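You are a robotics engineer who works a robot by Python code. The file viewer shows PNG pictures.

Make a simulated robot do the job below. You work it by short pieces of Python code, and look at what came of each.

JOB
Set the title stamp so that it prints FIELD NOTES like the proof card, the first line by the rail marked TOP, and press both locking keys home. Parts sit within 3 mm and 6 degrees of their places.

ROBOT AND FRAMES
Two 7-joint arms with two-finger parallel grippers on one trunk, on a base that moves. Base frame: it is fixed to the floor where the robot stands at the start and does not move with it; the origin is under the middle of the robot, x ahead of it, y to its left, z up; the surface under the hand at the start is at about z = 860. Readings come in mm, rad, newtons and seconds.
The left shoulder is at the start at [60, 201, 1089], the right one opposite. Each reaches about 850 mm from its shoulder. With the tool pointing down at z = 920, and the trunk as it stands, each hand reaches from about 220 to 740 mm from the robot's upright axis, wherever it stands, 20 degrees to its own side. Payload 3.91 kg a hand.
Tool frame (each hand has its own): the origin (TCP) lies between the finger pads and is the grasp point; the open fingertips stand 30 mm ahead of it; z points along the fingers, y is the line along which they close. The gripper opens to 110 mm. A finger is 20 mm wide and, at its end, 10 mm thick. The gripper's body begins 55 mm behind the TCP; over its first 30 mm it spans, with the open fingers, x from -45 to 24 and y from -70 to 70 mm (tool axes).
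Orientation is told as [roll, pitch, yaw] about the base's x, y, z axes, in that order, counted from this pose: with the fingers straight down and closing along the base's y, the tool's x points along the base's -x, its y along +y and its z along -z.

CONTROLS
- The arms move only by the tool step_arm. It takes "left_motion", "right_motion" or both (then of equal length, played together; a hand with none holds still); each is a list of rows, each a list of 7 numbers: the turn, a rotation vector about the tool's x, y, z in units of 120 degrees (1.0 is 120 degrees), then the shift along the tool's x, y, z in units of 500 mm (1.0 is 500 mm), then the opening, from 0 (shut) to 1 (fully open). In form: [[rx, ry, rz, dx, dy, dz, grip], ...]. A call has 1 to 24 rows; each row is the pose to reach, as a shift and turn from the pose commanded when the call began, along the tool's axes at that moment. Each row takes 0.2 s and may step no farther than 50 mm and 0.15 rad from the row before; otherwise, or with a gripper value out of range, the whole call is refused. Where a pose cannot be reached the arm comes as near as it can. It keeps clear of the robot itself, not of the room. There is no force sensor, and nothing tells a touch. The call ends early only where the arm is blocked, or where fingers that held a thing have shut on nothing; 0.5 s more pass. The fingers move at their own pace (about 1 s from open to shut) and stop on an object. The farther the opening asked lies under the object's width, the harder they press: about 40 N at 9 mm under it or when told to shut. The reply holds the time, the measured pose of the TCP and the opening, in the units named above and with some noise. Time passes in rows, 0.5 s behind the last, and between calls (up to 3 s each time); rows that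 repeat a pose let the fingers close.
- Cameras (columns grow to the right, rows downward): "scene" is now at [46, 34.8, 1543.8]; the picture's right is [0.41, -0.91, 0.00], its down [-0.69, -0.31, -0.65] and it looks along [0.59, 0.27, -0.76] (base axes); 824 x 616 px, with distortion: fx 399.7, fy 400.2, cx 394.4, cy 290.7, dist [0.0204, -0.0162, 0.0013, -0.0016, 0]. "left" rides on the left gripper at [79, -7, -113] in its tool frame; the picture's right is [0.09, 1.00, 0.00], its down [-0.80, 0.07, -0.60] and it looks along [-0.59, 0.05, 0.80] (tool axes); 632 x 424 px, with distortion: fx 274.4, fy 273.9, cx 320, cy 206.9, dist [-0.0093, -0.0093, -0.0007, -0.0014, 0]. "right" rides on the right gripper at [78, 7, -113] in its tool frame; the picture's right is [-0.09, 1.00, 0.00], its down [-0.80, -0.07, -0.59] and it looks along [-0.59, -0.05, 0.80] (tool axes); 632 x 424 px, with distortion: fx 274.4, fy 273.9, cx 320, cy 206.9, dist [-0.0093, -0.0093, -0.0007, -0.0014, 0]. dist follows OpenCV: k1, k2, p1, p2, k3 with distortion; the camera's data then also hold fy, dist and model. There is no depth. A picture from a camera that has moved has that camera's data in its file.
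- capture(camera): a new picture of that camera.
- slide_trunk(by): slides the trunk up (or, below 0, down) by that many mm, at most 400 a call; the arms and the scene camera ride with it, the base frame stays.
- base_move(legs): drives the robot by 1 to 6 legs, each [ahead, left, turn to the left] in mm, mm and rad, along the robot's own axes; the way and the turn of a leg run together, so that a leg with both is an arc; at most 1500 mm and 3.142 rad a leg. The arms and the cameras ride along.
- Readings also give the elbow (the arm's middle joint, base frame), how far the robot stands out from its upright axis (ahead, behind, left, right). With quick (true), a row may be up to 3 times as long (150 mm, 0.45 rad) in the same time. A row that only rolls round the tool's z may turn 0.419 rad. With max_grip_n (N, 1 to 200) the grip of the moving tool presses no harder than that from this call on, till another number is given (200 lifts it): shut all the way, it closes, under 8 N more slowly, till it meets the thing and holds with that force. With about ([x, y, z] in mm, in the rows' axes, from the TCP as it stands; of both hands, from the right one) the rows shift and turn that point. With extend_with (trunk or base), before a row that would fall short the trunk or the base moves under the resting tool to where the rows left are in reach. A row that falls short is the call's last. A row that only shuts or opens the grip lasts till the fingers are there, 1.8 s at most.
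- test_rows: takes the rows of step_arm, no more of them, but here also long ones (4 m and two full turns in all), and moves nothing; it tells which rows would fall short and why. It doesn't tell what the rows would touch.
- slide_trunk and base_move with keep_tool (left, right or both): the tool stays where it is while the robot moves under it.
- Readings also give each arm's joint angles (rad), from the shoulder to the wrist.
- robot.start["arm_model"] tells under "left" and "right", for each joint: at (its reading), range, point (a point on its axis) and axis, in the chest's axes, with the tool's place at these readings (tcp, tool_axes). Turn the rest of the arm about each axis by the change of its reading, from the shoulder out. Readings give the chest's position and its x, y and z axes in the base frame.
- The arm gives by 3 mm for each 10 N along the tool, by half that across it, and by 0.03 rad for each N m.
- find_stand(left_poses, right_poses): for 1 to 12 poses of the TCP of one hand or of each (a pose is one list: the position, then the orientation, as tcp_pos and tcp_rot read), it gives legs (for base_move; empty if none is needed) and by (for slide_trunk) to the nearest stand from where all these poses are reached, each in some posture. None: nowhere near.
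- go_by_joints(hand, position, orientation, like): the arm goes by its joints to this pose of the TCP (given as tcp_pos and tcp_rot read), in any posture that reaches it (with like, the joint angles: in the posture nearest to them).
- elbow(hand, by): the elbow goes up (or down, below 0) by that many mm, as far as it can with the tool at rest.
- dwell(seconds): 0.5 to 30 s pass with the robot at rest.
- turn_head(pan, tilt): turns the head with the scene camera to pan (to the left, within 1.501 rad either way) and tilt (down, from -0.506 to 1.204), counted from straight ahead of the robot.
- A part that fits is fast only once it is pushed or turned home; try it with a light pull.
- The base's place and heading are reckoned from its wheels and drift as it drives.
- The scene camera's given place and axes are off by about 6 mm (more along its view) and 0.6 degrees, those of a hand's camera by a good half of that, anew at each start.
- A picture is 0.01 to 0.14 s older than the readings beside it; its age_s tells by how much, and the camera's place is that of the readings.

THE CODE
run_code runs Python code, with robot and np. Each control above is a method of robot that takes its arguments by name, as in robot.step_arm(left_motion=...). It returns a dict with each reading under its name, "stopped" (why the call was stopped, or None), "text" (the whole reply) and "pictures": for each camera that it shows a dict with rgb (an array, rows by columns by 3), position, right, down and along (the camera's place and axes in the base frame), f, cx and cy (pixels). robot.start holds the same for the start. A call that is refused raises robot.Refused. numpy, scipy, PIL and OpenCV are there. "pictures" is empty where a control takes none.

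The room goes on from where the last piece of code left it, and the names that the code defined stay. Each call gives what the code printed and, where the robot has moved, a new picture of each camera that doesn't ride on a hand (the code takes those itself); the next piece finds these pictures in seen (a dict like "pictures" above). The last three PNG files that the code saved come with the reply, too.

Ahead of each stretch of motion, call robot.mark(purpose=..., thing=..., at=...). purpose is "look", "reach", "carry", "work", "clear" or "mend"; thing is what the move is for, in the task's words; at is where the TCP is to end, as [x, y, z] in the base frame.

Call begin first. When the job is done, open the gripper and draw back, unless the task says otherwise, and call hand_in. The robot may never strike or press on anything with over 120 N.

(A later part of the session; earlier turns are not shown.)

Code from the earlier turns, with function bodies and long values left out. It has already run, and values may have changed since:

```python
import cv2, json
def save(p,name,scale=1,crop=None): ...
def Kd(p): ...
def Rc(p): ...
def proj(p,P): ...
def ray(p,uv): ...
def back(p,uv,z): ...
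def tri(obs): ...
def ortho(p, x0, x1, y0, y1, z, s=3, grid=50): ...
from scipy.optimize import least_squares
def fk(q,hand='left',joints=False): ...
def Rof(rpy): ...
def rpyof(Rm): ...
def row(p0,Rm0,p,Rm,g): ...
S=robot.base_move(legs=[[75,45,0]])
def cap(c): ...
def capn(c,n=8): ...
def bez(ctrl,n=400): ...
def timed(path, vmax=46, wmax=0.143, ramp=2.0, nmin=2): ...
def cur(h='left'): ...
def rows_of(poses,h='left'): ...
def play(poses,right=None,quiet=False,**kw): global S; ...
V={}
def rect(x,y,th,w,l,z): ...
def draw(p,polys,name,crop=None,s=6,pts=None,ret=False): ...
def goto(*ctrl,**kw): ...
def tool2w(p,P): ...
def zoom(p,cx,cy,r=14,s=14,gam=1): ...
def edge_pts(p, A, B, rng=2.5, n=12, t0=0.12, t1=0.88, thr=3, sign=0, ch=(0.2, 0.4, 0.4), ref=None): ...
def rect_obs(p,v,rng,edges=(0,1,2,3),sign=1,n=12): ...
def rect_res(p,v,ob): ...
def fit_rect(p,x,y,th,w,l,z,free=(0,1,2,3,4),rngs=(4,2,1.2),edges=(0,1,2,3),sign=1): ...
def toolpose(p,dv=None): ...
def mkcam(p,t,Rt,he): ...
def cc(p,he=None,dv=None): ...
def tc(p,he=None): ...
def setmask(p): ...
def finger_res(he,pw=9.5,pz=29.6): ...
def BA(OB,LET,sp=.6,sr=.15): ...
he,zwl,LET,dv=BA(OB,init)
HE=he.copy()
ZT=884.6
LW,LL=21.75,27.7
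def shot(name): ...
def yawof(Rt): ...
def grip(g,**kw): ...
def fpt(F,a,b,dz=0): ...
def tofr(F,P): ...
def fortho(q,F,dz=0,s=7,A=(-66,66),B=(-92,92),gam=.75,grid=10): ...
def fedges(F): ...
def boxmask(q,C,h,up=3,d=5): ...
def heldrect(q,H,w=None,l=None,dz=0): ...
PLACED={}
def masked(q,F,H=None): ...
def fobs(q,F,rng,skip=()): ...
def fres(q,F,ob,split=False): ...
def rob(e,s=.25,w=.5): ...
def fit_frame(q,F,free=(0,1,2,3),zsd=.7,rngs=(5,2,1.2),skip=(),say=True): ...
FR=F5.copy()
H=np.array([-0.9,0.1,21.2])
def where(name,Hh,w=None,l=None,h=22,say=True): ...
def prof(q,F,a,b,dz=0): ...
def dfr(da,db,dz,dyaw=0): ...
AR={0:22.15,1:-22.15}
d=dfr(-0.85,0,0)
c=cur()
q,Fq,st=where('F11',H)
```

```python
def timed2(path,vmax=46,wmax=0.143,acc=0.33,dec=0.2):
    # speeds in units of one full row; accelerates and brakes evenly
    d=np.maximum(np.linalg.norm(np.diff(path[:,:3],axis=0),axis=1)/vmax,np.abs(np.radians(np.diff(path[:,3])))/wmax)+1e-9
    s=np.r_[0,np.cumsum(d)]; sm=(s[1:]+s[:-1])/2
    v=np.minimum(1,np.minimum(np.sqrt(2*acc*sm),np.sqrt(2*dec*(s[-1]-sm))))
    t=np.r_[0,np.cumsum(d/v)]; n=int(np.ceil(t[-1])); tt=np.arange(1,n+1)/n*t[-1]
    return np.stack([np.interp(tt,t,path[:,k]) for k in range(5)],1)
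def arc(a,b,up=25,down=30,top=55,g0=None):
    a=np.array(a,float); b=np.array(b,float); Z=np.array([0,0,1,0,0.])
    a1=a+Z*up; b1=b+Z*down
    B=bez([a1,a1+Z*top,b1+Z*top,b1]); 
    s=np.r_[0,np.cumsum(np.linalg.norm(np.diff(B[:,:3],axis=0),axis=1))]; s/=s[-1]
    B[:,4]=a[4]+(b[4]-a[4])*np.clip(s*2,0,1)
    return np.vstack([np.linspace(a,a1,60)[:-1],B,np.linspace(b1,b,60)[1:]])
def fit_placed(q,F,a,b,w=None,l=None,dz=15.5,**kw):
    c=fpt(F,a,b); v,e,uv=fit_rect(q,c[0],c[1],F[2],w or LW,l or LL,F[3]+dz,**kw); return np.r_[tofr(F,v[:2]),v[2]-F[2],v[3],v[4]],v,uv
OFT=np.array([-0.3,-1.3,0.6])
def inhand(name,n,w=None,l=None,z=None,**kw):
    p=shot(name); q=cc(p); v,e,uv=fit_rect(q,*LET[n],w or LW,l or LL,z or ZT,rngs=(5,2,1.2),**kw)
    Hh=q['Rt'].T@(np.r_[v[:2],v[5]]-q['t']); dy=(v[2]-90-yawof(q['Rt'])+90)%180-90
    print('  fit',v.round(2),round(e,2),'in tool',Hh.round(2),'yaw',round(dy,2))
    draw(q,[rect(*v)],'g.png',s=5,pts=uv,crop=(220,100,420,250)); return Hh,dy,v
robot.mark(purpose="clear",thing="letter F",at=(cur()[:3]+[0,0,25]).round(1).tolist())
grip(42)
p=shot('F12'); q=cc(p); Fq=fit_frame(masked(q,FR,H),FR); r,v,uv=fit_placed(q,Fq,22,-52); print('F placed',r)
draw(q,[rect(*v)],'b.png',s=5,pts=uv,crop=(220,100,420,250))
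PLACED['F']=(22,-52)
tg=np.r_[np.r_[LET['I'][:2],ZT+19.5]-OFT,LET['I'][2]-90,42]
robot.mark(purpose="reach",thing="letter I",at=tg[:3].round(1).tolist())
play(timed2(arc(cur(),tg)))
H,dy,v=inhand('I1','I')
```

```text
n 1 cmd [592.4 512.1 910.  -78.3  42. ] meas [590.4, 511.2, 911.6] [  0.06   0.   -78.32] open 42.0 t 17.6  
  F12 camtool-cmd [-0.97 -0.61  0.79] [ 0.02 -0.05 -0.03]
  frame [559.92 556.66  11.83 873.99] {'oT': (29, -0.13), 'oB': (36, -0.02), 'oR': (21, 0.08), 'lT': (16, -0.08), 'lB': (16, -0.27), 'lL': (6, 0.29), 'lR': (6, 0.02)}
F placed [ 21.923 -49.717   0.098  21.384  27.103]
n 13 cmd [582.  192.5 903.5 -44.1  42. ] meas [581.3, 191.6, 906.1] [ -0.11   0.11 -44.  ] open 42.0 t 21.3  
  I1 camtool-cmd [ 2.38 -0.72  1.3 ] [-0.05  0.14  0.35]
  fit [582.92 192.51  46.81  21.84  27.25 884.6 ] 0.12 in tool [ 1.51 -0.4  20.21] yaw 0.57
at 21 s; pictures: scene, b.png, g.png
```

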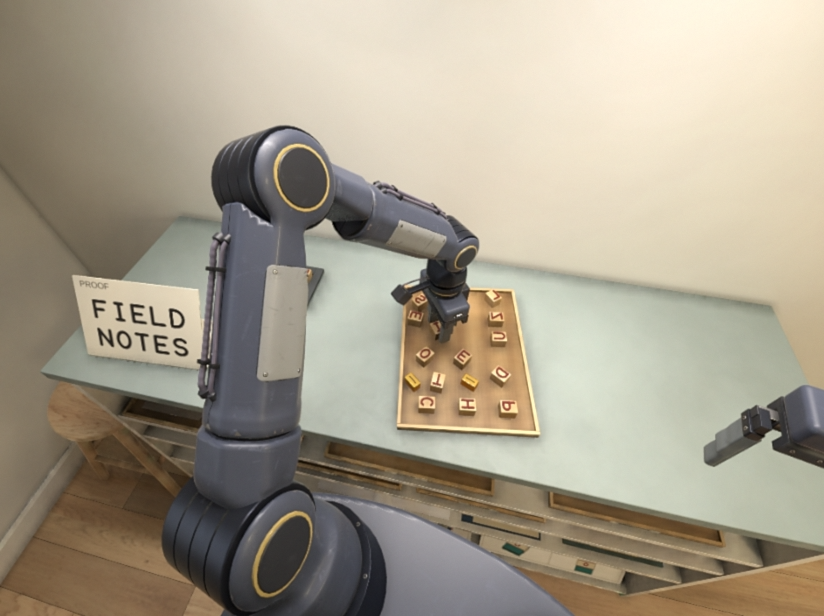

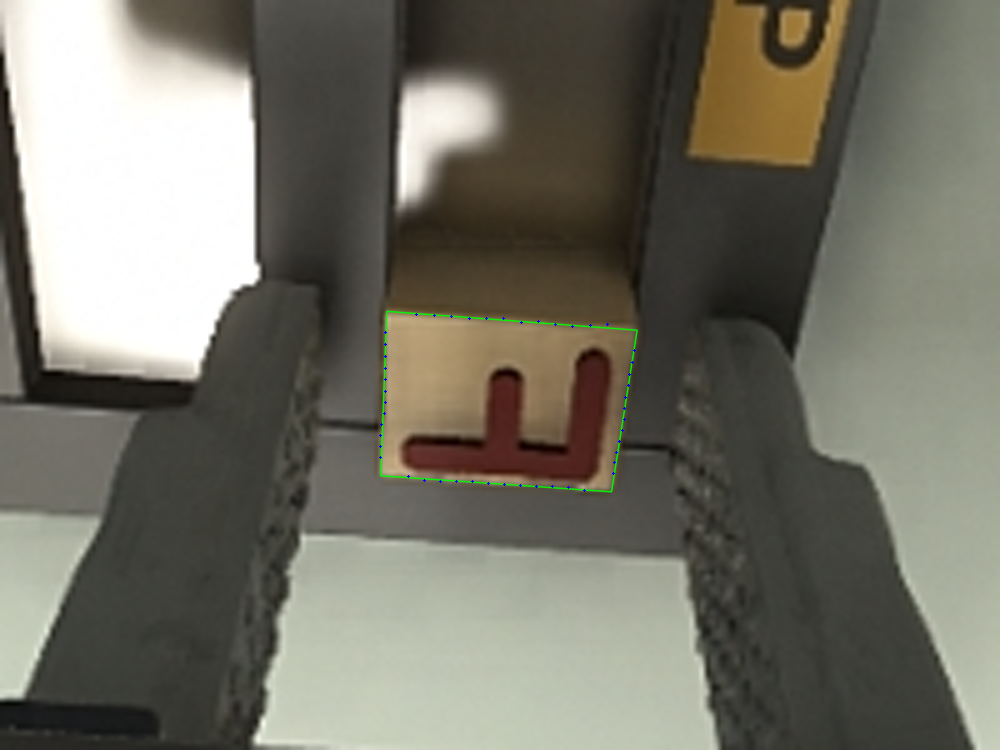

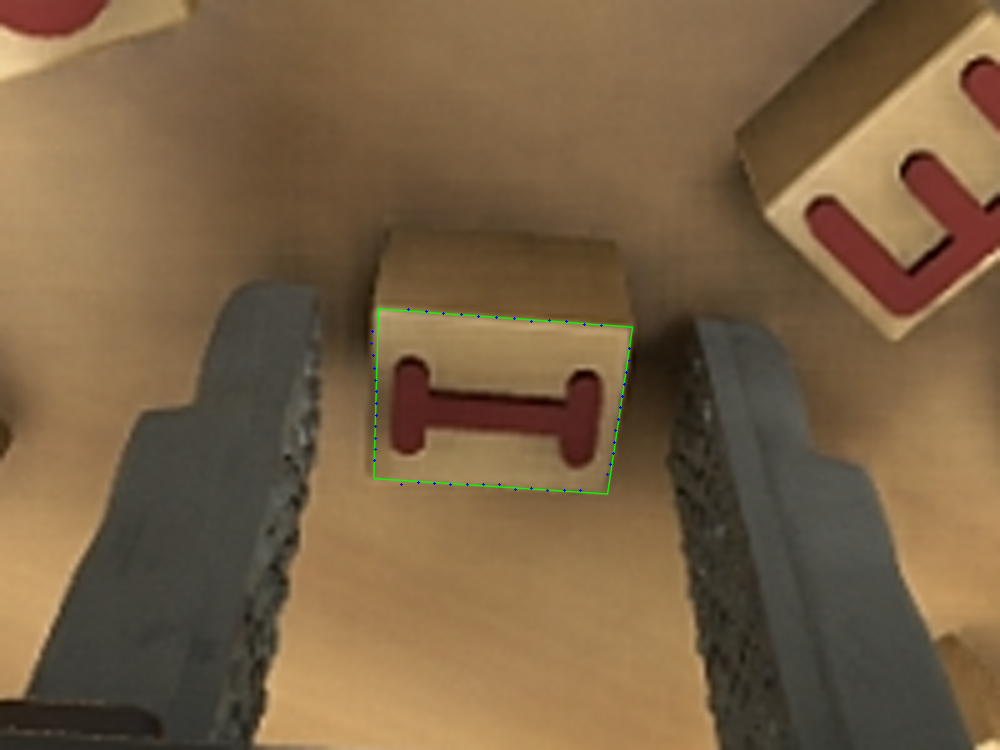

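```python
q=cc(V['F12']); Fq=fit_frame(masked(q,FR),FR,say=False); r,v,uv=fit_placed(q,Fq,22,-51,dz=13,free=(0,1,2,5)); print('F',r,v[5]-Fq[3])
FR[:4]=[560.1,556.3,11.76,873.8]; FR[9]=9.2
HF=np.array([-0.9,0.1,21.2]); ds=[]
for k,s_ in (('F6',(20.92,-49.36,8.52)),('F8',(23.46,-50.99,1.63)),('F9',(22.99,-51.2,-.38)),('F10',(21.84,-51.86,-4.44)),('F11',(21.86,-51.69,-6.29))):
    ds.append(V[k]['cmd'][:3]-fpt(FR,s_[0]-HF[1],s_[1]-HF[0],s_[2]+HF[2]+22)); print(k,ds[-1].round(2))
DC=np.mean(ds[1:],0); YAW=-78.15
def cmdfor(a,b,z,Hh,h=22,g=0): return np.r_[fpt(FR,a-Hh[1],b-Hh[0],z+Hh[2]+h)+DC,YAW,g]
def refit_held(q,Hh,w=None,l=None):
    # shift along the tool's x from the near and far top edges
    Hh=np.array(Hh,float)
    for rng in (3,1.5):
        C=heldrect(q,Hh,w,l); ob=[(i,)+o for i in (0,2) for o in edge_pts(q,C[i],C[i+1],rng,t0=.2,t1=.8,sign=1 if i==0 else 0,ref=C.mean(0),thr=2)]
        ob=[o for o in ob if o[0]==0] or ob
        I,T,UV,N=[np.array([o[k] for o in ob]) for k in range(4)]
        def res(x):
            C=heldrect(q,[x[0],Hh[1],Hh[2]],w,l); return ((proj(q,C[I]+(C[I+1]-C[I])*T[:,None])-UV)*N).sum(1)
        Hh[0]=least_squares(res,[Hh[0]],loss='cauchy',f_scale=.4).x[0]
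    return Hh
def view_in(q,Fq,st,Hh,w=None,l=None,h=22):
    a=fortho(q,Fq,s=8,A=(st[0]-40,st[0]+40),B=(st[1]-55,st[1]+40))
    b=draw(q,[heldrect(q,Hh,w,l),heldrect(q,Hh,w,l,dz=h)],None,crop=(272,125,372,215),s=7,ret=True)
    save(np.hstack([a[:630],b]),'a.png')
def take(n,Hh,w=None,l=None):
    grip(0); p=shot(n+'2'); assert 24.5<S['left_opening']<29.5
    Hh=refit_held(cc(p),[Hh[0],0.1,Hh[2]],w,l); print('  held',Hh.round(2)); return Hh
H=take('I',H)
BT={'F':-52.2}; BT['I']=-30.2
tg=cmdfor(AR[0],BT['I']+4,3.5,H)
robot.mark(purpose="carry",thing="letter I",at=cmdfor(AR[0],BT['I'],-9,H)[:3].round(1).tolist())
play(timed2(arc(cur(),tg),dec=.15))
q,Fq,st=where('I3',H); view_in(q,Fq,st,H)
```

```text
F [ 22.053 -51.33    0.016  21.75   27.7  ] 12.809825401707599
F6 [ 2.24  1.71 -1.22]
F8 [ 0.96  1.41 -0.85]
F9 [ 0.1   1.44 -0.24]
F10 [ 0.26  2.15 -0.18]
F11 [ 0.65  1.14 -0.73]
n 1 cmd [582.  192.5 903.5 -44.1   0. ] meas [581.4, 191.9, 906.2] [ -0.23   0.23 -44.  ] open 26.9 t 22.7  
  I2 camtool-cmd [-0.66 -1.56  1.08] [-0.15  0.29  0.24]
  held [ 1.52  0.1  20.21]
n 14 cmd [587.8 535.2 919.  -78.2   0. ] meas [585.2, 533.9, 920.0] [  0.     0.11 -78.04] open 26.9 t 26.0  
  I3 camtool-cmd [ 0.08  0.2  -0.01] [-0.06  0.14  0.07]
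  frame [560.68 557.21  11.68 873.95] {'oT': (34, -0.08), 'oB': (45, -0.01), 'oR': (7, -0.02), 'lT': (16, -0.06), 'lB': (16, -0.27), 'lL': (6, 0.0)}
  bottom centre a,b [ 22.29 -25.25] above rail 2.85 yaw err 0.24
at 26 s; pictures: scene, a.png
```

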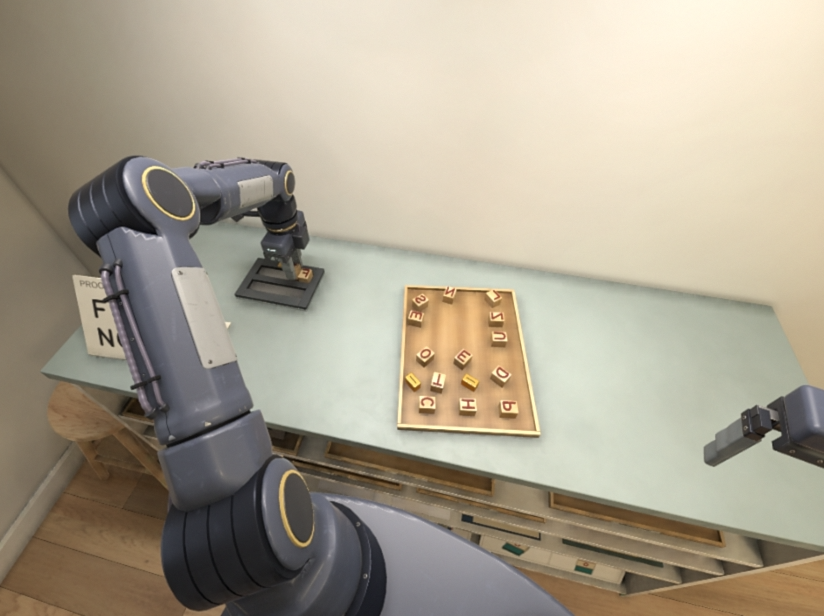

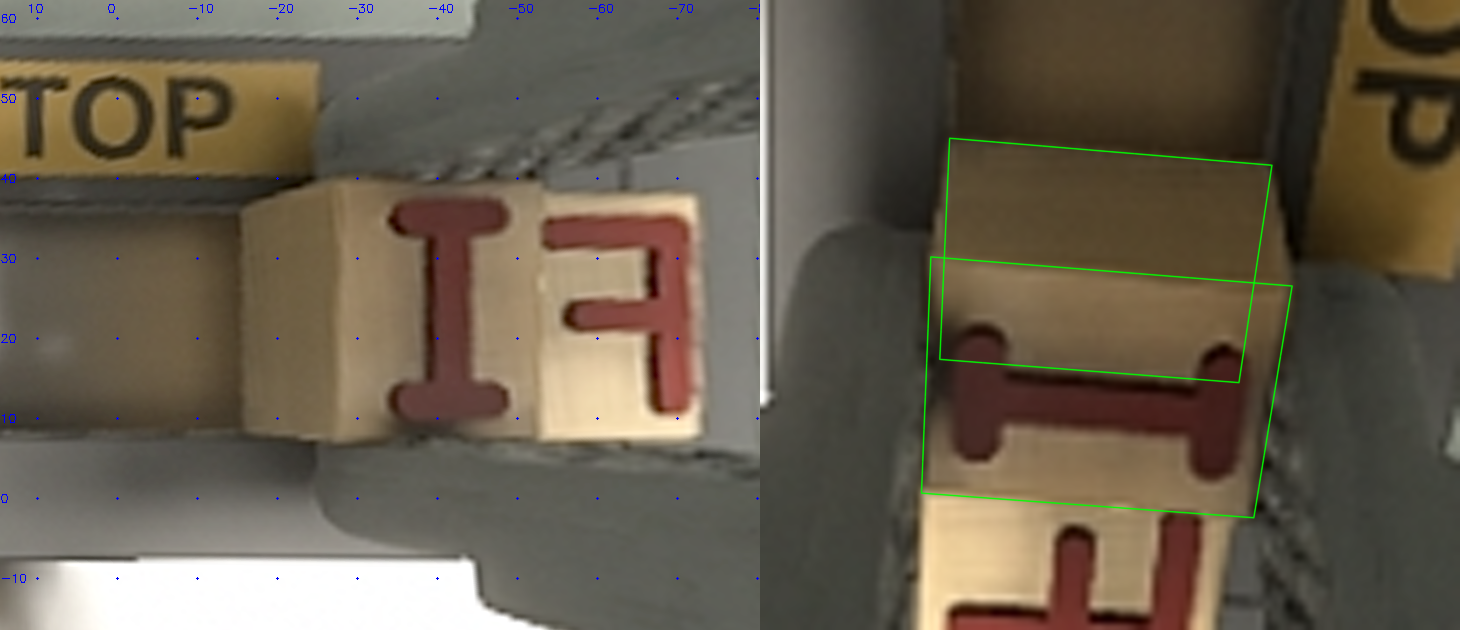

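```python
def seat(n,st,row_,bt,Hh,over=1.0,zf=-8.3,gap=2.5):
    c=cur(); da=AR[row_]-st[0]; db=bt+gap-st[1]; dz=-3.5-st[2]
    play(np.array([c+dfr(da,db*.5,dz*.15,-st[3]),c+dfr(da,db,dz*.4,-st[3]),c+dfr(da,db,dz*.7,-st[3]),c+dfr(da,db,dz,-st[3])]))
    q,Fq,st=where(n+'4',Hh); H2=refit_held(q,Hh); view_in(q,Fq,st,Hh); print('  slip',round(H2[0]-Hh[0],2))
    assert st[2]<-2.0 and abs(H2[0]-Hh[0])<.7,'not in'
    c=cur(); da=.5*(AR[row_]-st[0]); db=bt-over-st[1]; dz=zf-st[2]
    play(np.array([c+dfr(da,db*.3,dz*.6),c+dfr(da,db*.7,dz),c+dfr(da,db,dz)]))
    q,Fq,st=where(n+'5',Hh); view_in(q,Fq,st,Hh); return q,Fq,st
q,Fq,st=seat('I',st,0,BT['I'],H)
```

```text
n 4 cmd [588.2 532.8 912.7 -78.4   0. ] meas [585.6, 532.2, 913.4] [ -0.11   0.17 -78.5 ] open 26.9 t 27.1  
  I4 camtool-cmd [ 0.05 -1.07  0.58] [-0.16 -0.05 -0.16]
  frame [560.67 556.05  11.74 874.15] {'oT': (33, -0.08), 'oB': (44, 0.01), 'oR': (6, 0.25), 'lT': (16, -0.04), 'lB': (16, -0.33), 'lL': (6, 0.08)}
  bottom centre a,b [ 22.03 -27.97] above rail -3.11 yaw err -0.29
Traceback (most recent call last):
  File "code27", line 10, in <module>
    q,Fq,st=seat('I',st,0,BT['I'],H)
            ~~~~^^^^^^^^^^^^^^^^^^^^
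  File "code27", line 5, in seat
    q,Fq,st=where(n+'4',Hh); H2=refit_held(q,Hh); view_in(q,Fq,st,Hh); print('  slip',round(H2[0]-Hh[0],2))
                                ~~~~~~~~~~^^^^^^
  File "code26", line 18, in refit_held
    Hh[0]=least_squares(res,[Hh[0]],loss='cauchy',f_scale=.4).x[0]
          ~~~~~~~~~~~~~^^^^^^^^^^^^^^^^^^^^^^^^^^^^^^^^^^^^^^
  File "code26", line 17, in res
    C=heldrect(q,[x[0],Hh[1],Hh[2]],w,l); return ((proj(q,C[I]+(C[I+1]-C[I])*T[:,None])-UV)*N).sum(1)
                                                          ~^^^
IndexError: arrays used as indices must be of integer (or boolean) type
at 27 s; pictures: scene
```

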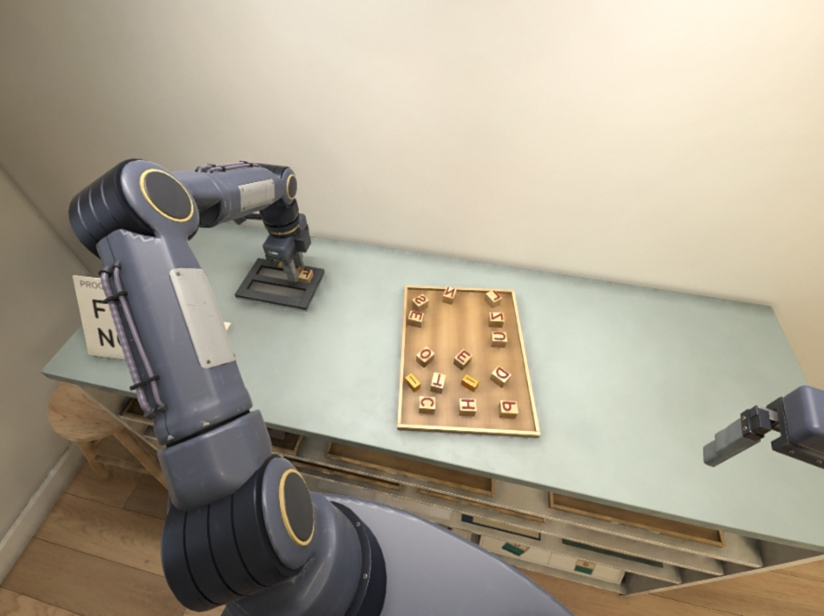

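```python
def glyph(p,Hh):
    q=tc(p); C=heldrect(q,Hh,LW-1,LL-2); m=np.zeros(p['rgb'].shape[:2],np.uint8); C[:,2]-=1.0
    cv2.fillConvexPoly(m,proj(q,C).round().astype(np.int32),1)
    f=cv2.GaussianBlur(p['fl'],(0,0),.7); r=np.clip(((f[...,0]-f[...,1])/(f[...,0]+f[...,1]+5)-.2)/.12,0,1)*m
    yy,xx=np.mgrid[:r.shape[0],:r.shape[1]]; return np.array([(r*xx).sum(),(r*yy).sum()])/r.sum()
def slip(k0,k1,Hh): return glyph(V[k1],Hh)-glyph(V[k0],Hh)
print(slip('I1','I2',H),slip('I2','I3',H),slip('I3','I4',H),slip('F10','F11',HF),slip('F11','F12',HF))
def seat1(n,st,row_,bt,Hh,gap=2.5):
    c=cur(); da=AR[row_]-st[0]; db=bt+gap-st[1]; dz=-3.5-st[2]; dy=-st[3] if abs(st[3])>.5 else 0
    play(np.array([c+dfr(da,db*.5,dz*.12,dy),c+dfr(da,db,dz*.35,dy),c+dfr(da,db,dz*.65,dy),c+dfr(da,db,dz,dy)]))
    q,Fq,st=where(n+'4',Hh); view_in(q,Fq,st,Hh); s_=slip(n+'3',n+'4',Hh); print('  slip',s_.round(2))
    assert st[2]<-2.0 and np.abs(s_).max()<.8,'not in'
    return q,Fq,st
def seat2(n,st,row_,bt,Hh,over=1.0,zf=-8.6):
    c=cur(); da=.5*(AR[row_]-st[0]); db=bt-over-st[1]; dz=zf-st[2]
    play(np.array([c+dfr(da,db*.3,dz*.6),c+dfr(da,db*.7,dz),c+dfr(da,db,dz)]))
    q,Fq,st=where(n+'5',Hh); view_in(q,Fq,st,Hh); print('  slip',slip(n+'4',n+'5',Hh).round(2)); return q,Fq,st
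assert np.abs(slip('I3','I4',H)).max()<.8
q,Fq,st=seat2('I',np.array([22.03,-27.97,-3.11,-.29]),0,BT['I'],H)
```

```text
[1.876 0.137] [3.777 0.074] [-0.671 -0.047] [-0.143  0.033] [ 0.241 -2.999]
n 3 cmd [588.9 529.6 907.2 -78.4   0. ] meas [586.7, 530.6, 909.1] [ -0.11   0.23 -78.44] open 26.9 t 27.8  
  I5 camtool-cmd [0.2  0.81 0.57] [-0.07  0.18 -0.03]
  frame [560.75 556.09  11.7  873.79] {'oT': (32, -0.06), 'oB': (44, 0.01), 'oR': (7, -0.05), 'lT': (16, -0.02), 'lB': (16, -0.32), 'lL': (6, -0.02)}
  bottom centre a,b [ 22.61 -29.23] above rail -8.25 yaw err -0.13
  slip [-0.55 -0.13]
at 28 s; pictures: scene, a.png
```

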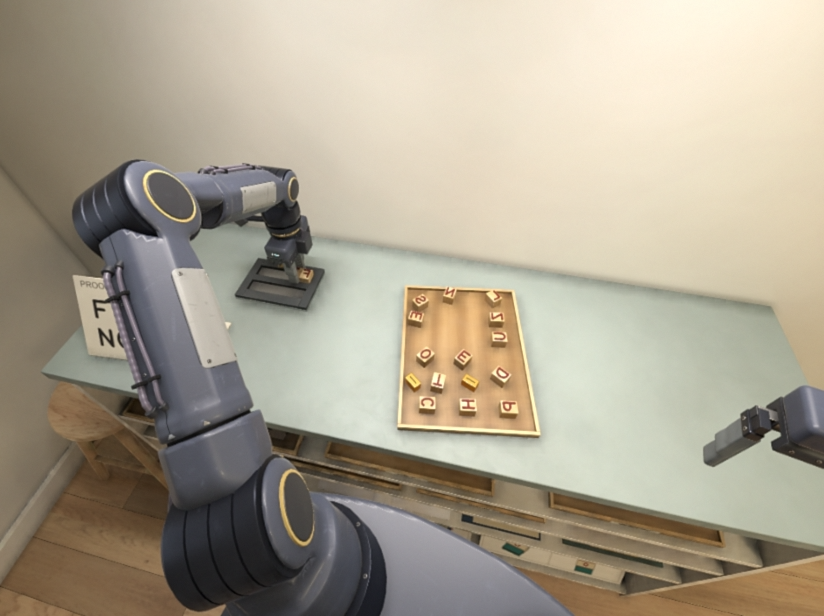

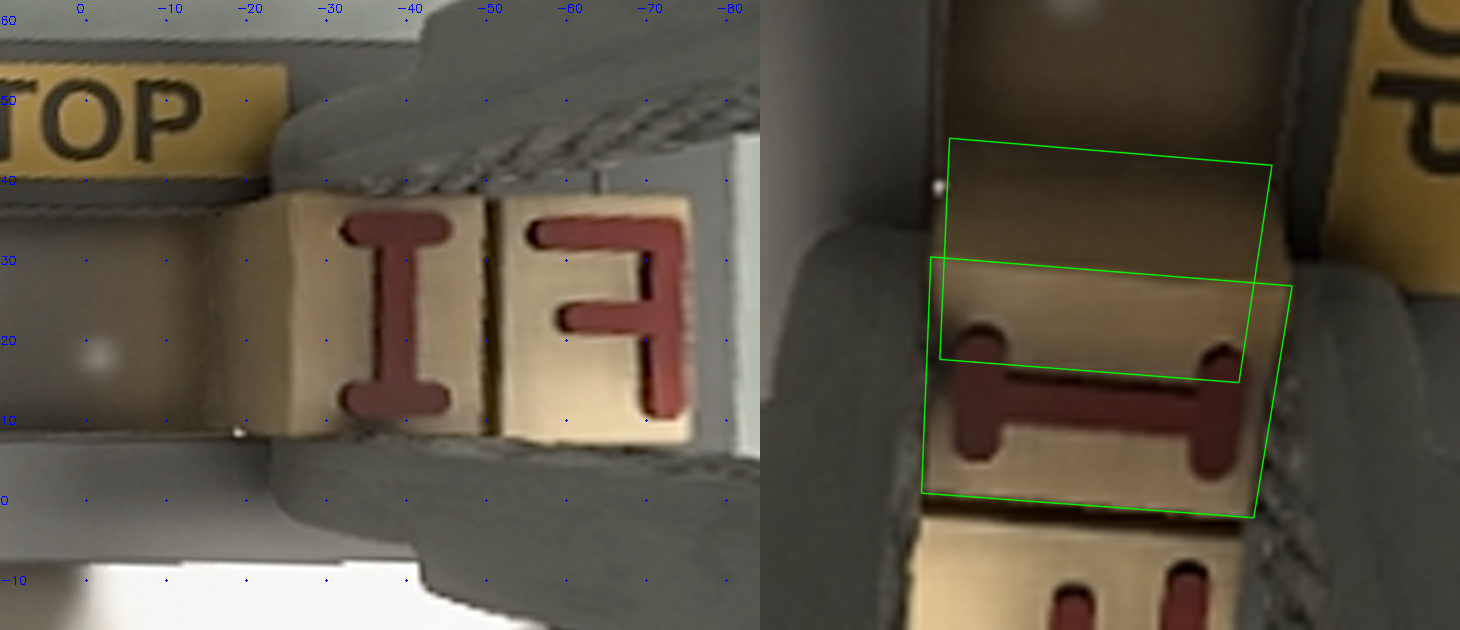

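```python
ims=[]
for k in ('F12','I3','I4','I5'):
    q=masked(cc(V[k]),FR,H); Fq=fit_frame(q,FR,say=False); print(k,Fq[:4],tofr(Fq,q['position']),q['position'][2]-Fq[3])
    ims.append(fortho(q,Fq,dz=12.8,s=11,A=(2,42),B=(-75,-10),grid=5))
save(np.vstack([np.hstack(ims[:2]),np.hstack(ims[2:])]),'a.png')
save(seen['scene'],'s.png',12,(255,240,335,310)); save(V['I5'],'l.png',2)
```

```text
F12 [559.922 556.656  11.834 873.984] [15.22  30.016] 148.2970149820634
I3 [560.684 557.206  11.683 873.953] [15.389 53.343] 156.83270676880227
I4 [560.668 556.045  11.741 874.15 ] [16.151 51.194] 150.6304768301958
I5 [560.755 556.095  11.704 873.795] [16.244 49.296] 145.79186835329574
at 28 s; pictures: a.png, s.png, l.png
```

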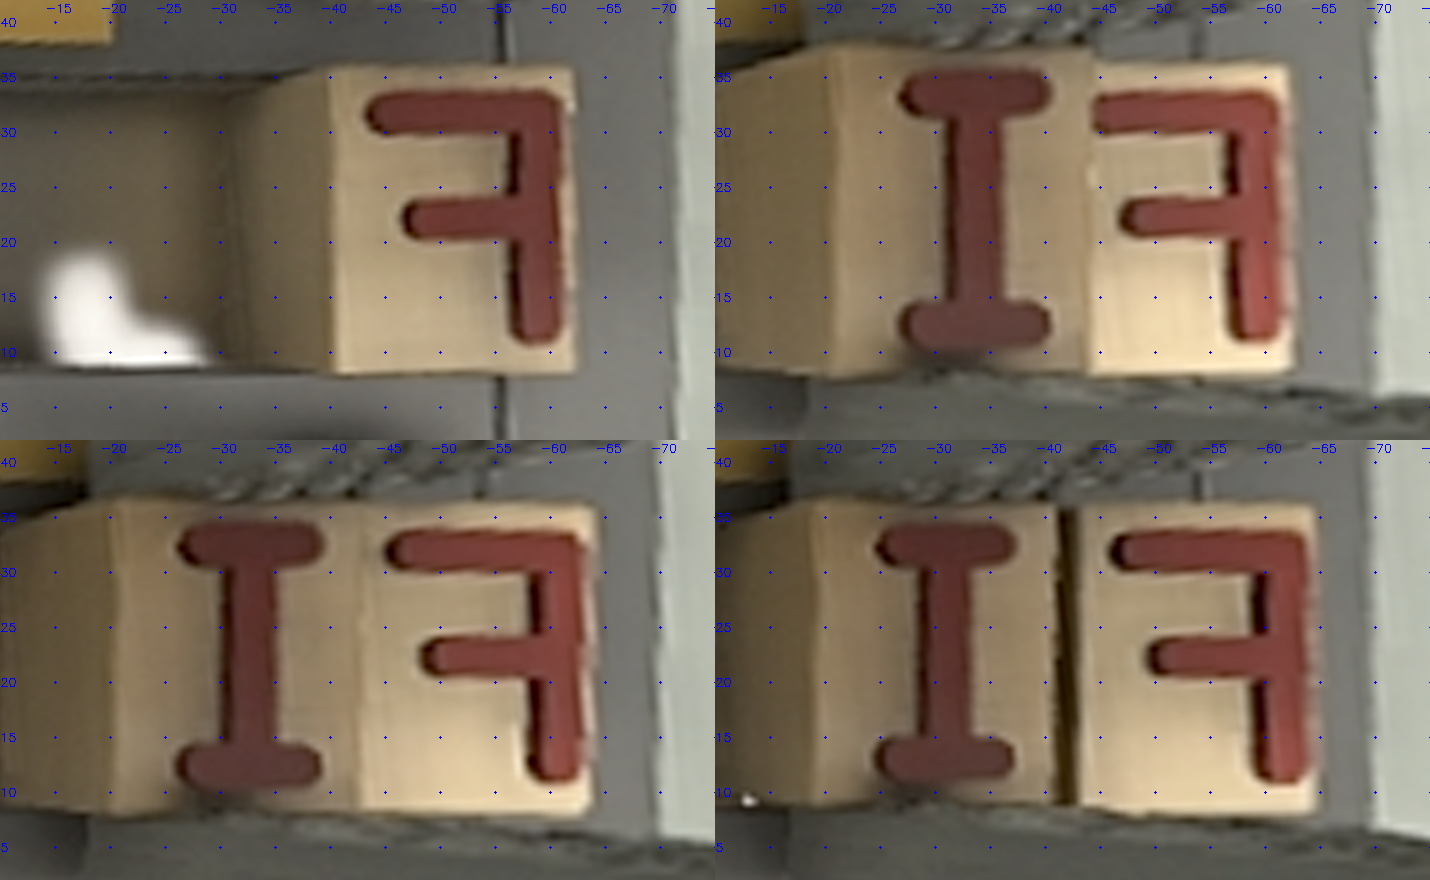

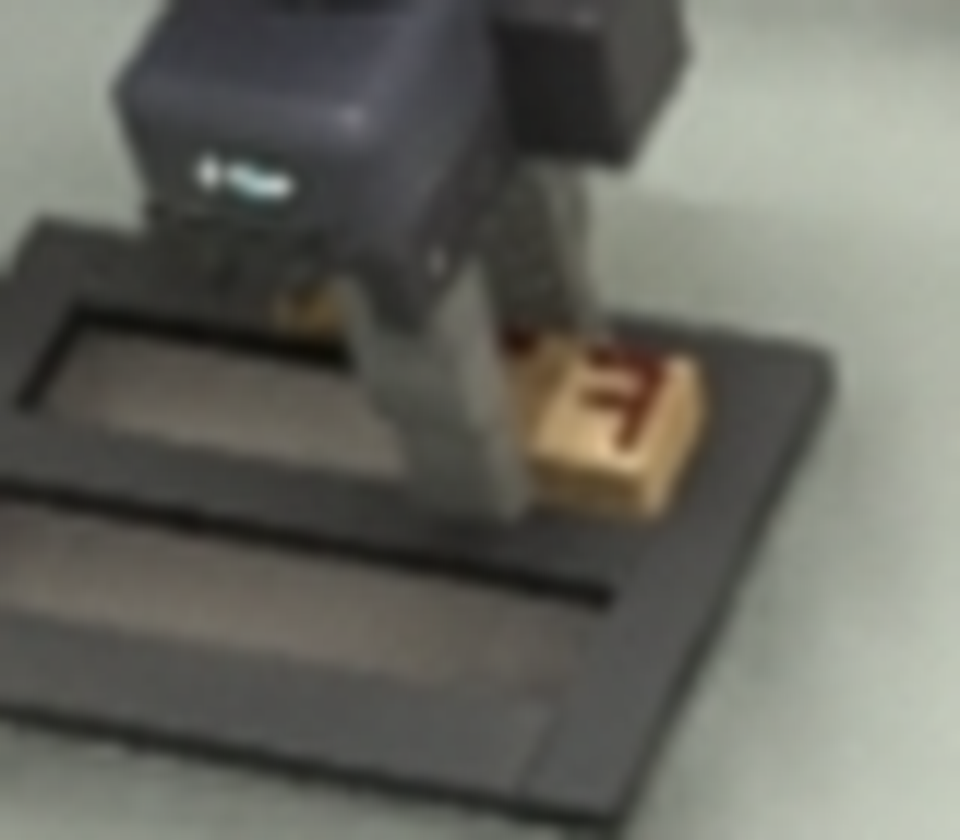

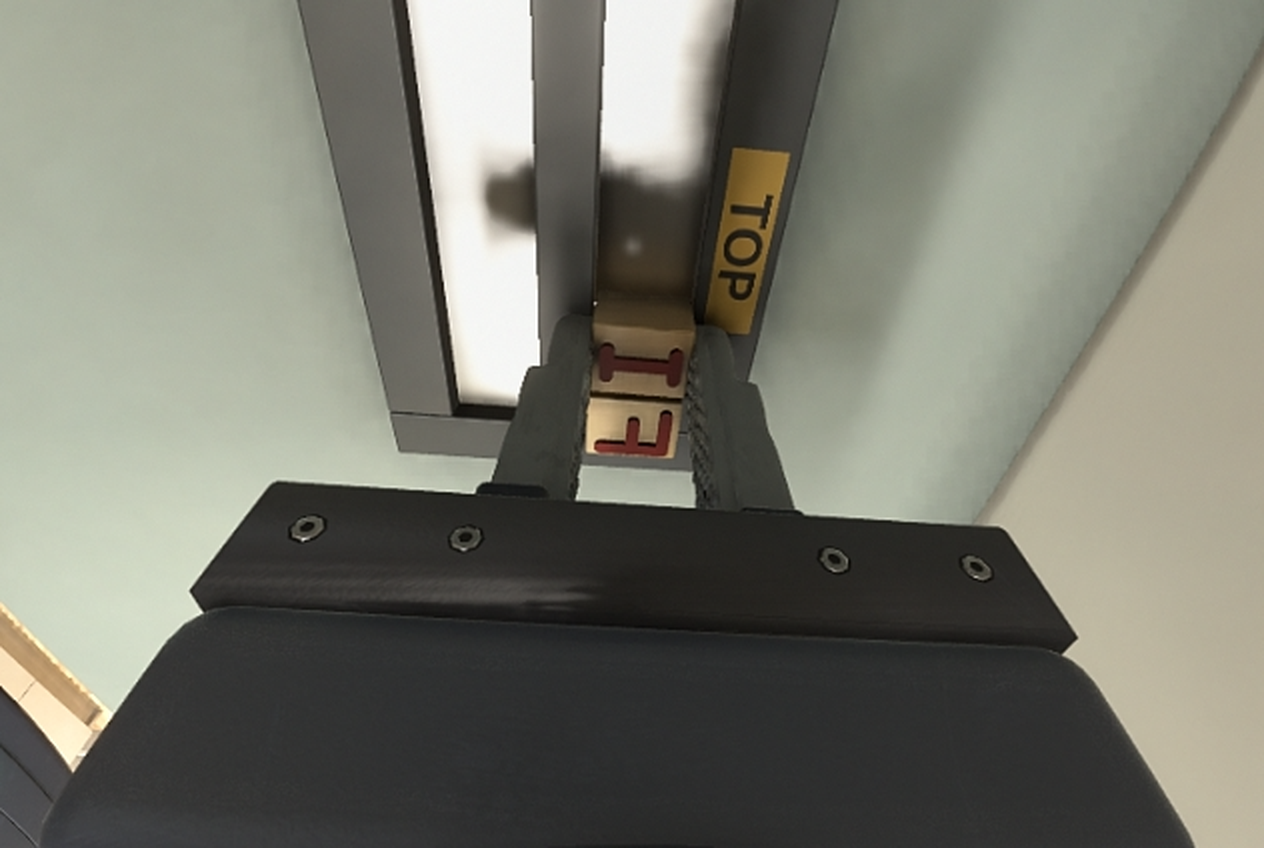

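```python
robot.mark(purpose="clear",thing="letter I",at=(cur()[:3]+[0,0,25]).round(1).tolist())
c=cur()+dfr(-.2,1.7,-.4); c2=c.copy(); c2[4]=42
play(np.array([c,c2]))
def rowview(name,A=(-42,42),B=(-75,70),s=9,dz=12.8,out='b.png',Hh=None):
    p=shot(name); q=cc(p); Fq=fit_frame(masked(q,FR,Hh),FR); save(fortho(q,Fq,dz=dz,s=s,A=A,B=B,grid=5),out); return q,Fq
PLACED['I']=(22,-30)
q,Fq=rowview('I6',A=(-5,50),B=(-75,0),s=12)
for n,(a,b) in PLACED.items(): print(n,fit_placed(q,Fq,a,b,dz=12.8,rngs=(2,1.5,1))[0])
print('tcp',tofr(Fq,q['t']),q['t'][2]-Fq[3])
```

```text
n 2 cmd [588.4 531.2 906.8 -78.4  42. ] meas [586.3, 529.4, 907.7] [ -0.17   0.23 -78.44] open 41.7 t 28.6  
  I6 camtool-cmd [-0.53 -1.75 -1.38] [-0.12  0.21 -0.  ]
  frame [560.03 555.73  11.8  873.09] {'oT': (30, -0.08), 'oB': (43, 0.0), 'oR': (7, -0.05), 'lT': (16, -0.06), 'lB': (16, -0.27), 'lL': (6, -0.02)}
F [ 22.441 -50.691  -1.141  22.472  27.94 ]
I [ 22.383 -29.87   -0.241  21.722  27.652]
tcp [ 21.854 -31.374] 32.303885669236934
at 29 s; pictures: scene, b.png
```

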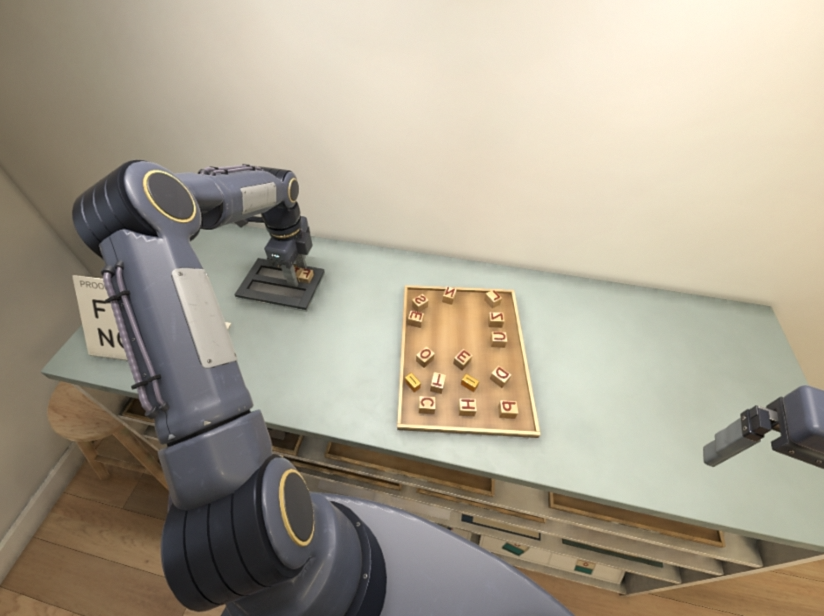

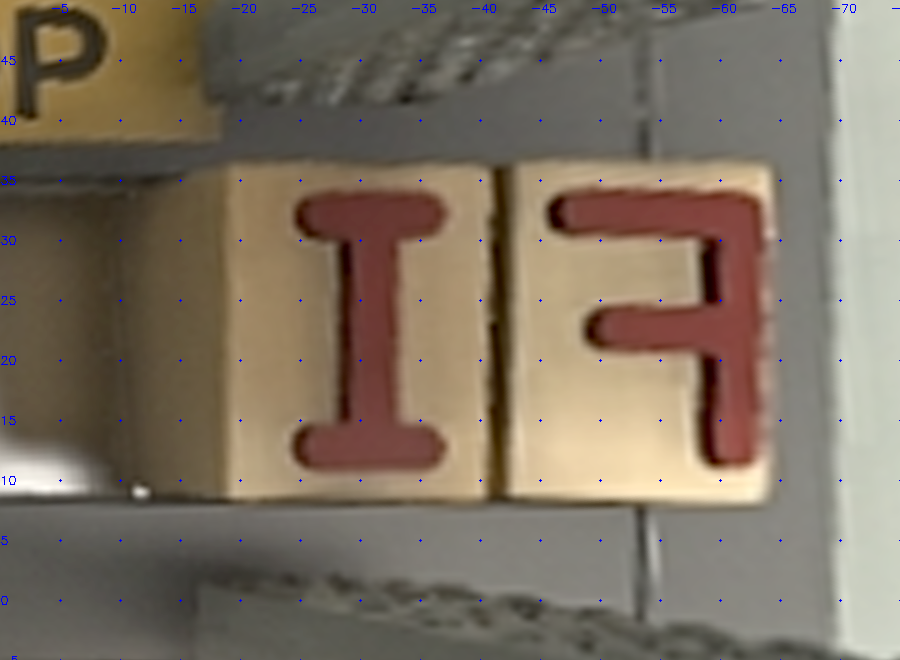

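```python
qa=cc(V['I2']); qb=cc(V['F2'],HE,dv['F2']); qc=cc(V['F1'],HE,dv['F1'])
save(ortho(qa,420,760,-20,330,ZT,3.4),'a.png')
save(np.hstack([ortho(q_,620,720,200,310,870.5,6,20) for q_ in (qa,qb)]),'b.png')
for n in ('E2','S','N','E1','D','T','Z'):
    try: print(n,LET[n],fit_rect(qa,*LET[n],LW,LL,ZT)[0])
    except Exception as e: print(n,e)
for q_ in (qa,qc):
    try: print('L',fit_rect(q_,709,113,53,LW,LL,ZT,free=(0,1,2))[0])
    except Exception as e: print(e)
```

```text
E2 [589.814 241.701  99.269] [587.427 241.965  97.844  21.745  27.899 884.6  ]
S [632.518 249.852 -29.904] [630.107 249.907 -30.281  21.533  27.781 884.6  ]
N [678.381 200.764   3.822] [675.381 200.885   3.291  21.717  27.743 884.6  ]
E1 [539.256 123.917 160.946] [537.317 124.641 161.103  21.547  27.577 884.6  ]
D [533.62   49.851  70.642] [531.704  51.177  70.721  21.787  27.689 884.6  ]
T [474.117 149.867 188.218] [473.906 150.262 188.767  21.641  28.006 884.6  ]
Z arrays used as indices must be of integer (or boolean) type
arrays used as indices must be of integer (or boolean) type
L [708.736 112.285  54.521  21.75   27.7   884.6  ]
at 29 s; pictures: a.png, b.png
```

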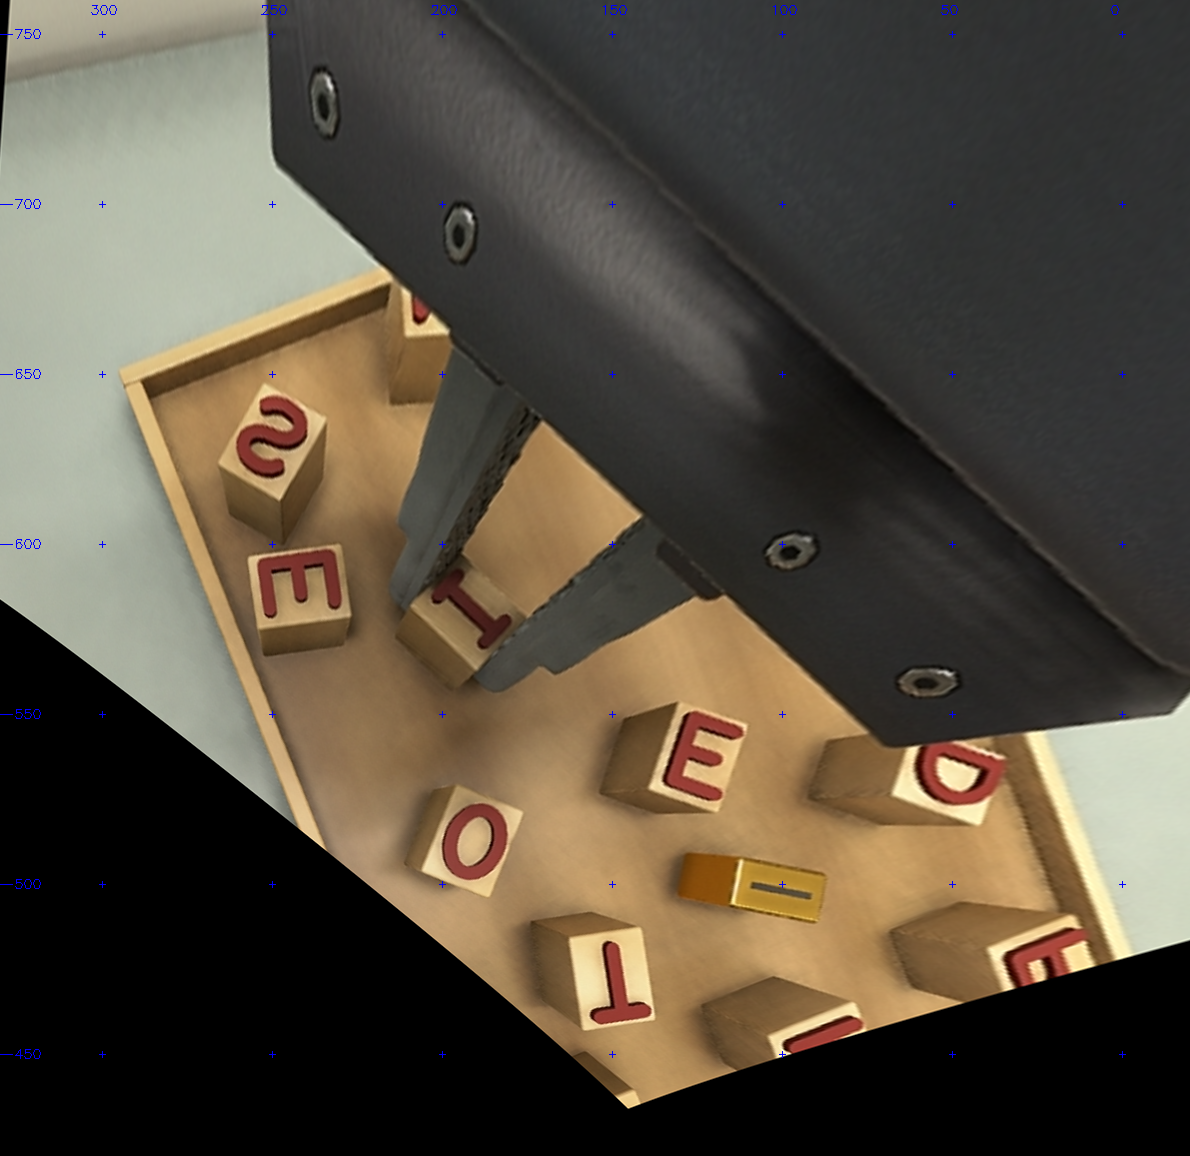

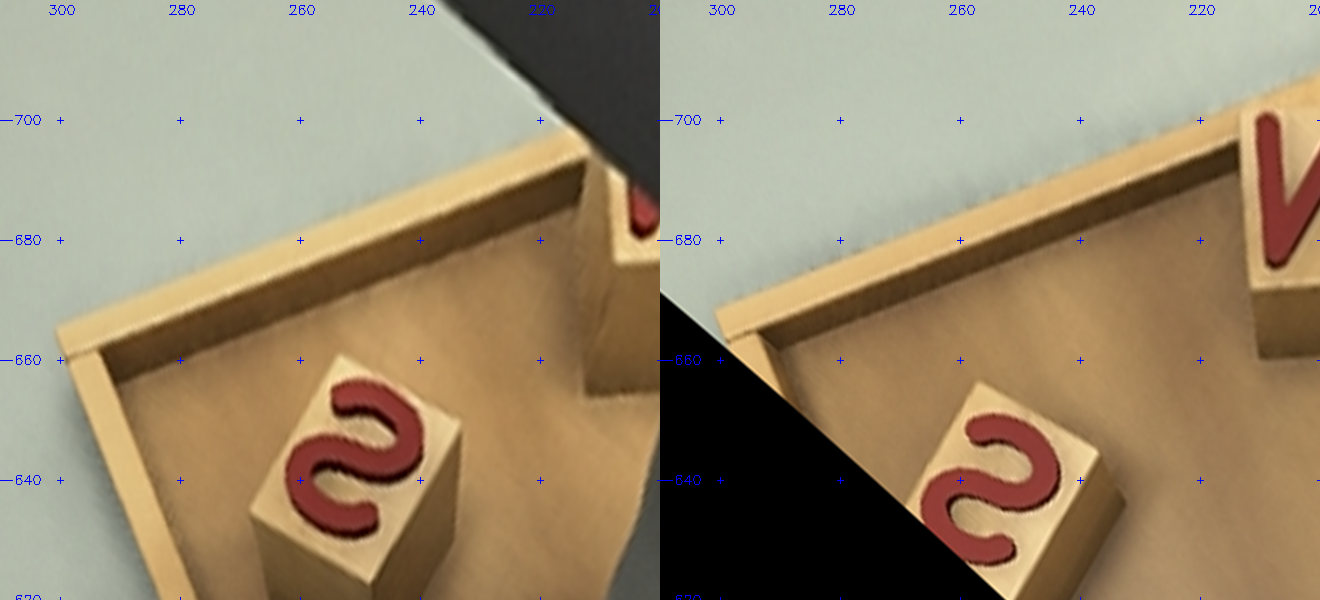

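```python
LET['E2']=np.array([589.5,241.7,98.5]); LET['L']=np.array([708.7,112.3,54.5])
v,e,uv=fit_rect(qa,513,191.5,-22,LW,LL,ZT); print(v); LET['O']=np.array([v[0]+1.5,v[1]-.3,v[2]+180])
def pickpose(n,hx=-3,hz=19.5,g=42,z=None):
    yw=LET[n][2]-90; tx=Rof([0,0,np.radians(yw)])[:,0]
    return np.r_[np.r_[LET[n][:2],(z or ZT)+hz]-hx*tx-OFT,yw,g]
OFT=np.array([0.2,-1.3,0.8])
def fetch(n,label,**kw):
    tg=pickpose(n,**kw); P=timed2(arc(cur(),tg)); print(len(P))
    r=robot.test_rows(left_motion=rows_of(P)); assert r['text'].startswith('every row'),r['text']
    robot.mark(purpose="reach",thing=label,at=tg[:3].round(1).tolist()); play(P)
fetch('E2','letter E')
H,dy,v=inhand('E21','E2')
```

```text
[512.458 191.066 -21.728  21.506  27.48  884.6  ]
16
n 16 cmd [586.3 242.6 903.3   8.5  42. ] meas [584.3, 241.6, 904.8] [-0.17 -0.06  8.54] open 41.7 t 32.4  
  E21 camtool-cmd [-0.47 -1.19 -0.48] [-0.1   0.05 -0.09]
  fit [589.42 243.75  98.31  22.44  27.95 884.6 ] 0.11 in tool [-3.89  1.86 18.22] yaw -0.11
at 32 s; pictures: scene, g.png
```

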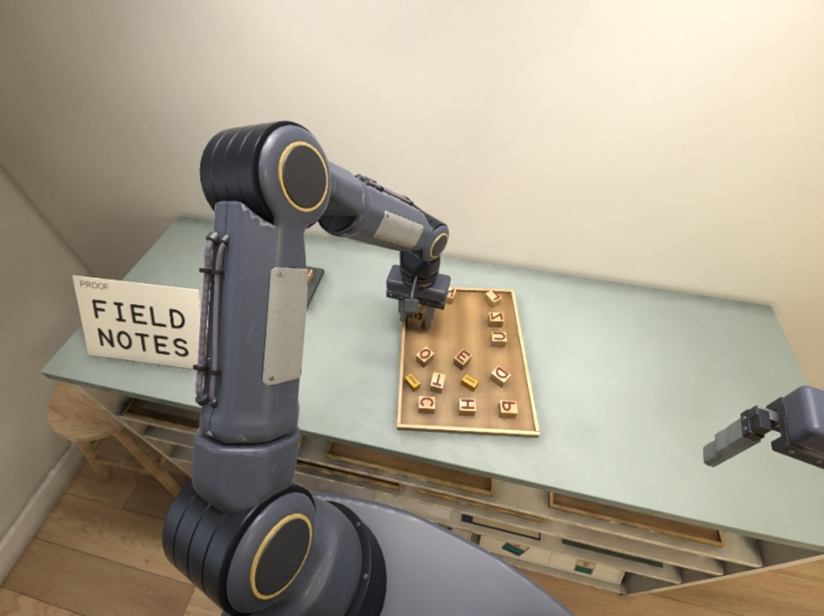

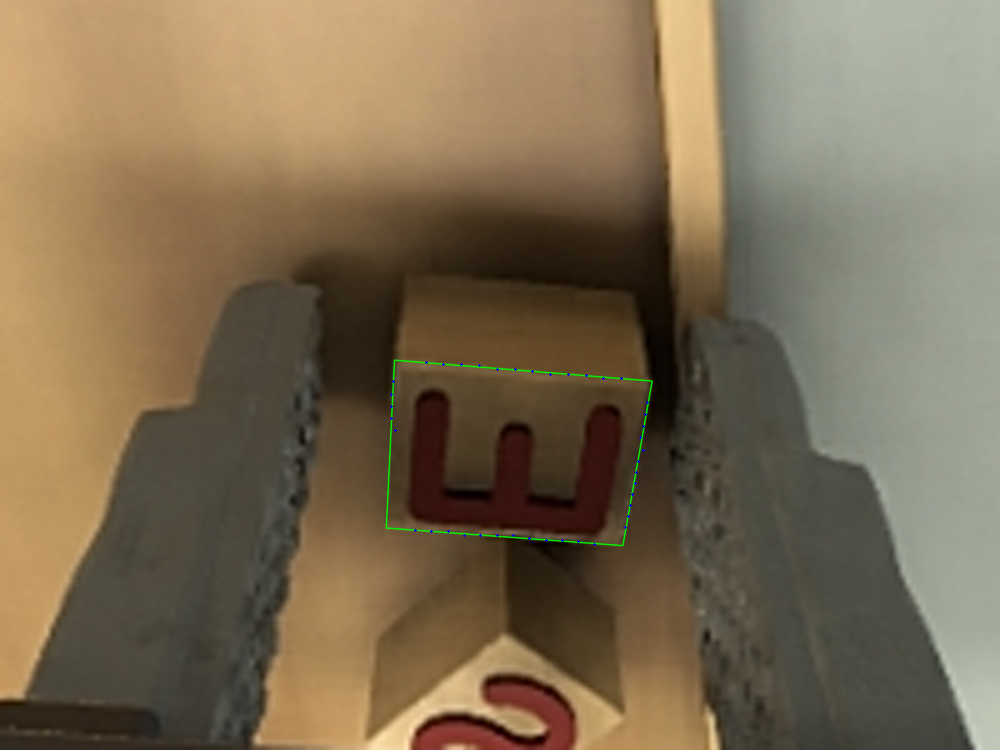

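```python
def carry(n,label,Hh,row_,bt,gap=4):
    grip(0); shot(n+'2'); assert 24.5<S['left_opening']<29.5
    print('  shift on closing',slip(n+'1',n+'2',Hh).round(2))
    tg=cmdfor(AR[row_],bt+gap,3.5,Hh); P=timed2(arc(cur(),tg),dec=.15)
    r=robot.test_rows(left_motion=rows_of(P)); assert r['text'].startswith('every row'),r['text']
    robot.mark(purpose="carry",thing=label,at=cmdfor(AR[row_],bt,-8.6,Hh)[:3].round(1).tolist())
    play(P); q,Fq,st=where(n+'3',Hh); view_in(q,Fq,st,Hh); return q,Fq,st
PLACED['F']=(22.3,-53.3)
BT.update(E2=-9.3,L=12.7,D=34.7)
H=np.array([-4.2,0.1,18.5])
q,Fq,st=carry('E2','letter E',H,0,BT['E2'],gap=5)
```

```text
n 1 cmd [586.3 242.6 903.3   8.5   0. ] meas [585.7, 240.1, 905.4] [0.06 0.23 8.54] open 27.1 t 33.6  
  E22 camtool-cmd [ 0.15 -0.61  0.42] [0.01 0.2  0.06]
  shift on closing [-2.81  0.39]
n 17 cmd [582.2 562.2 917.3 -78.2   0. ] meas [580.0, 561.1, 918.3] [ -0.06   0.11 -77.92] open 27.1 t 37.5  
  E23 camtool-cmd [ 0.68 -0.86  0.62] [-0.14  0.04  0.3 ]
  frame [561.11 557.58  11.81 873.92] {'oT': (30, -0.05), 'oB': (54, 0.0), 'oL': (7, 0.01), 'lT': (10, -0.0), 'lB': (6, -0.23)}
  bottom centre a,b [22.11 -4.92] above rail 3.5 yaw err 0.33
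at 37 s; pictures: scene, a.png
```

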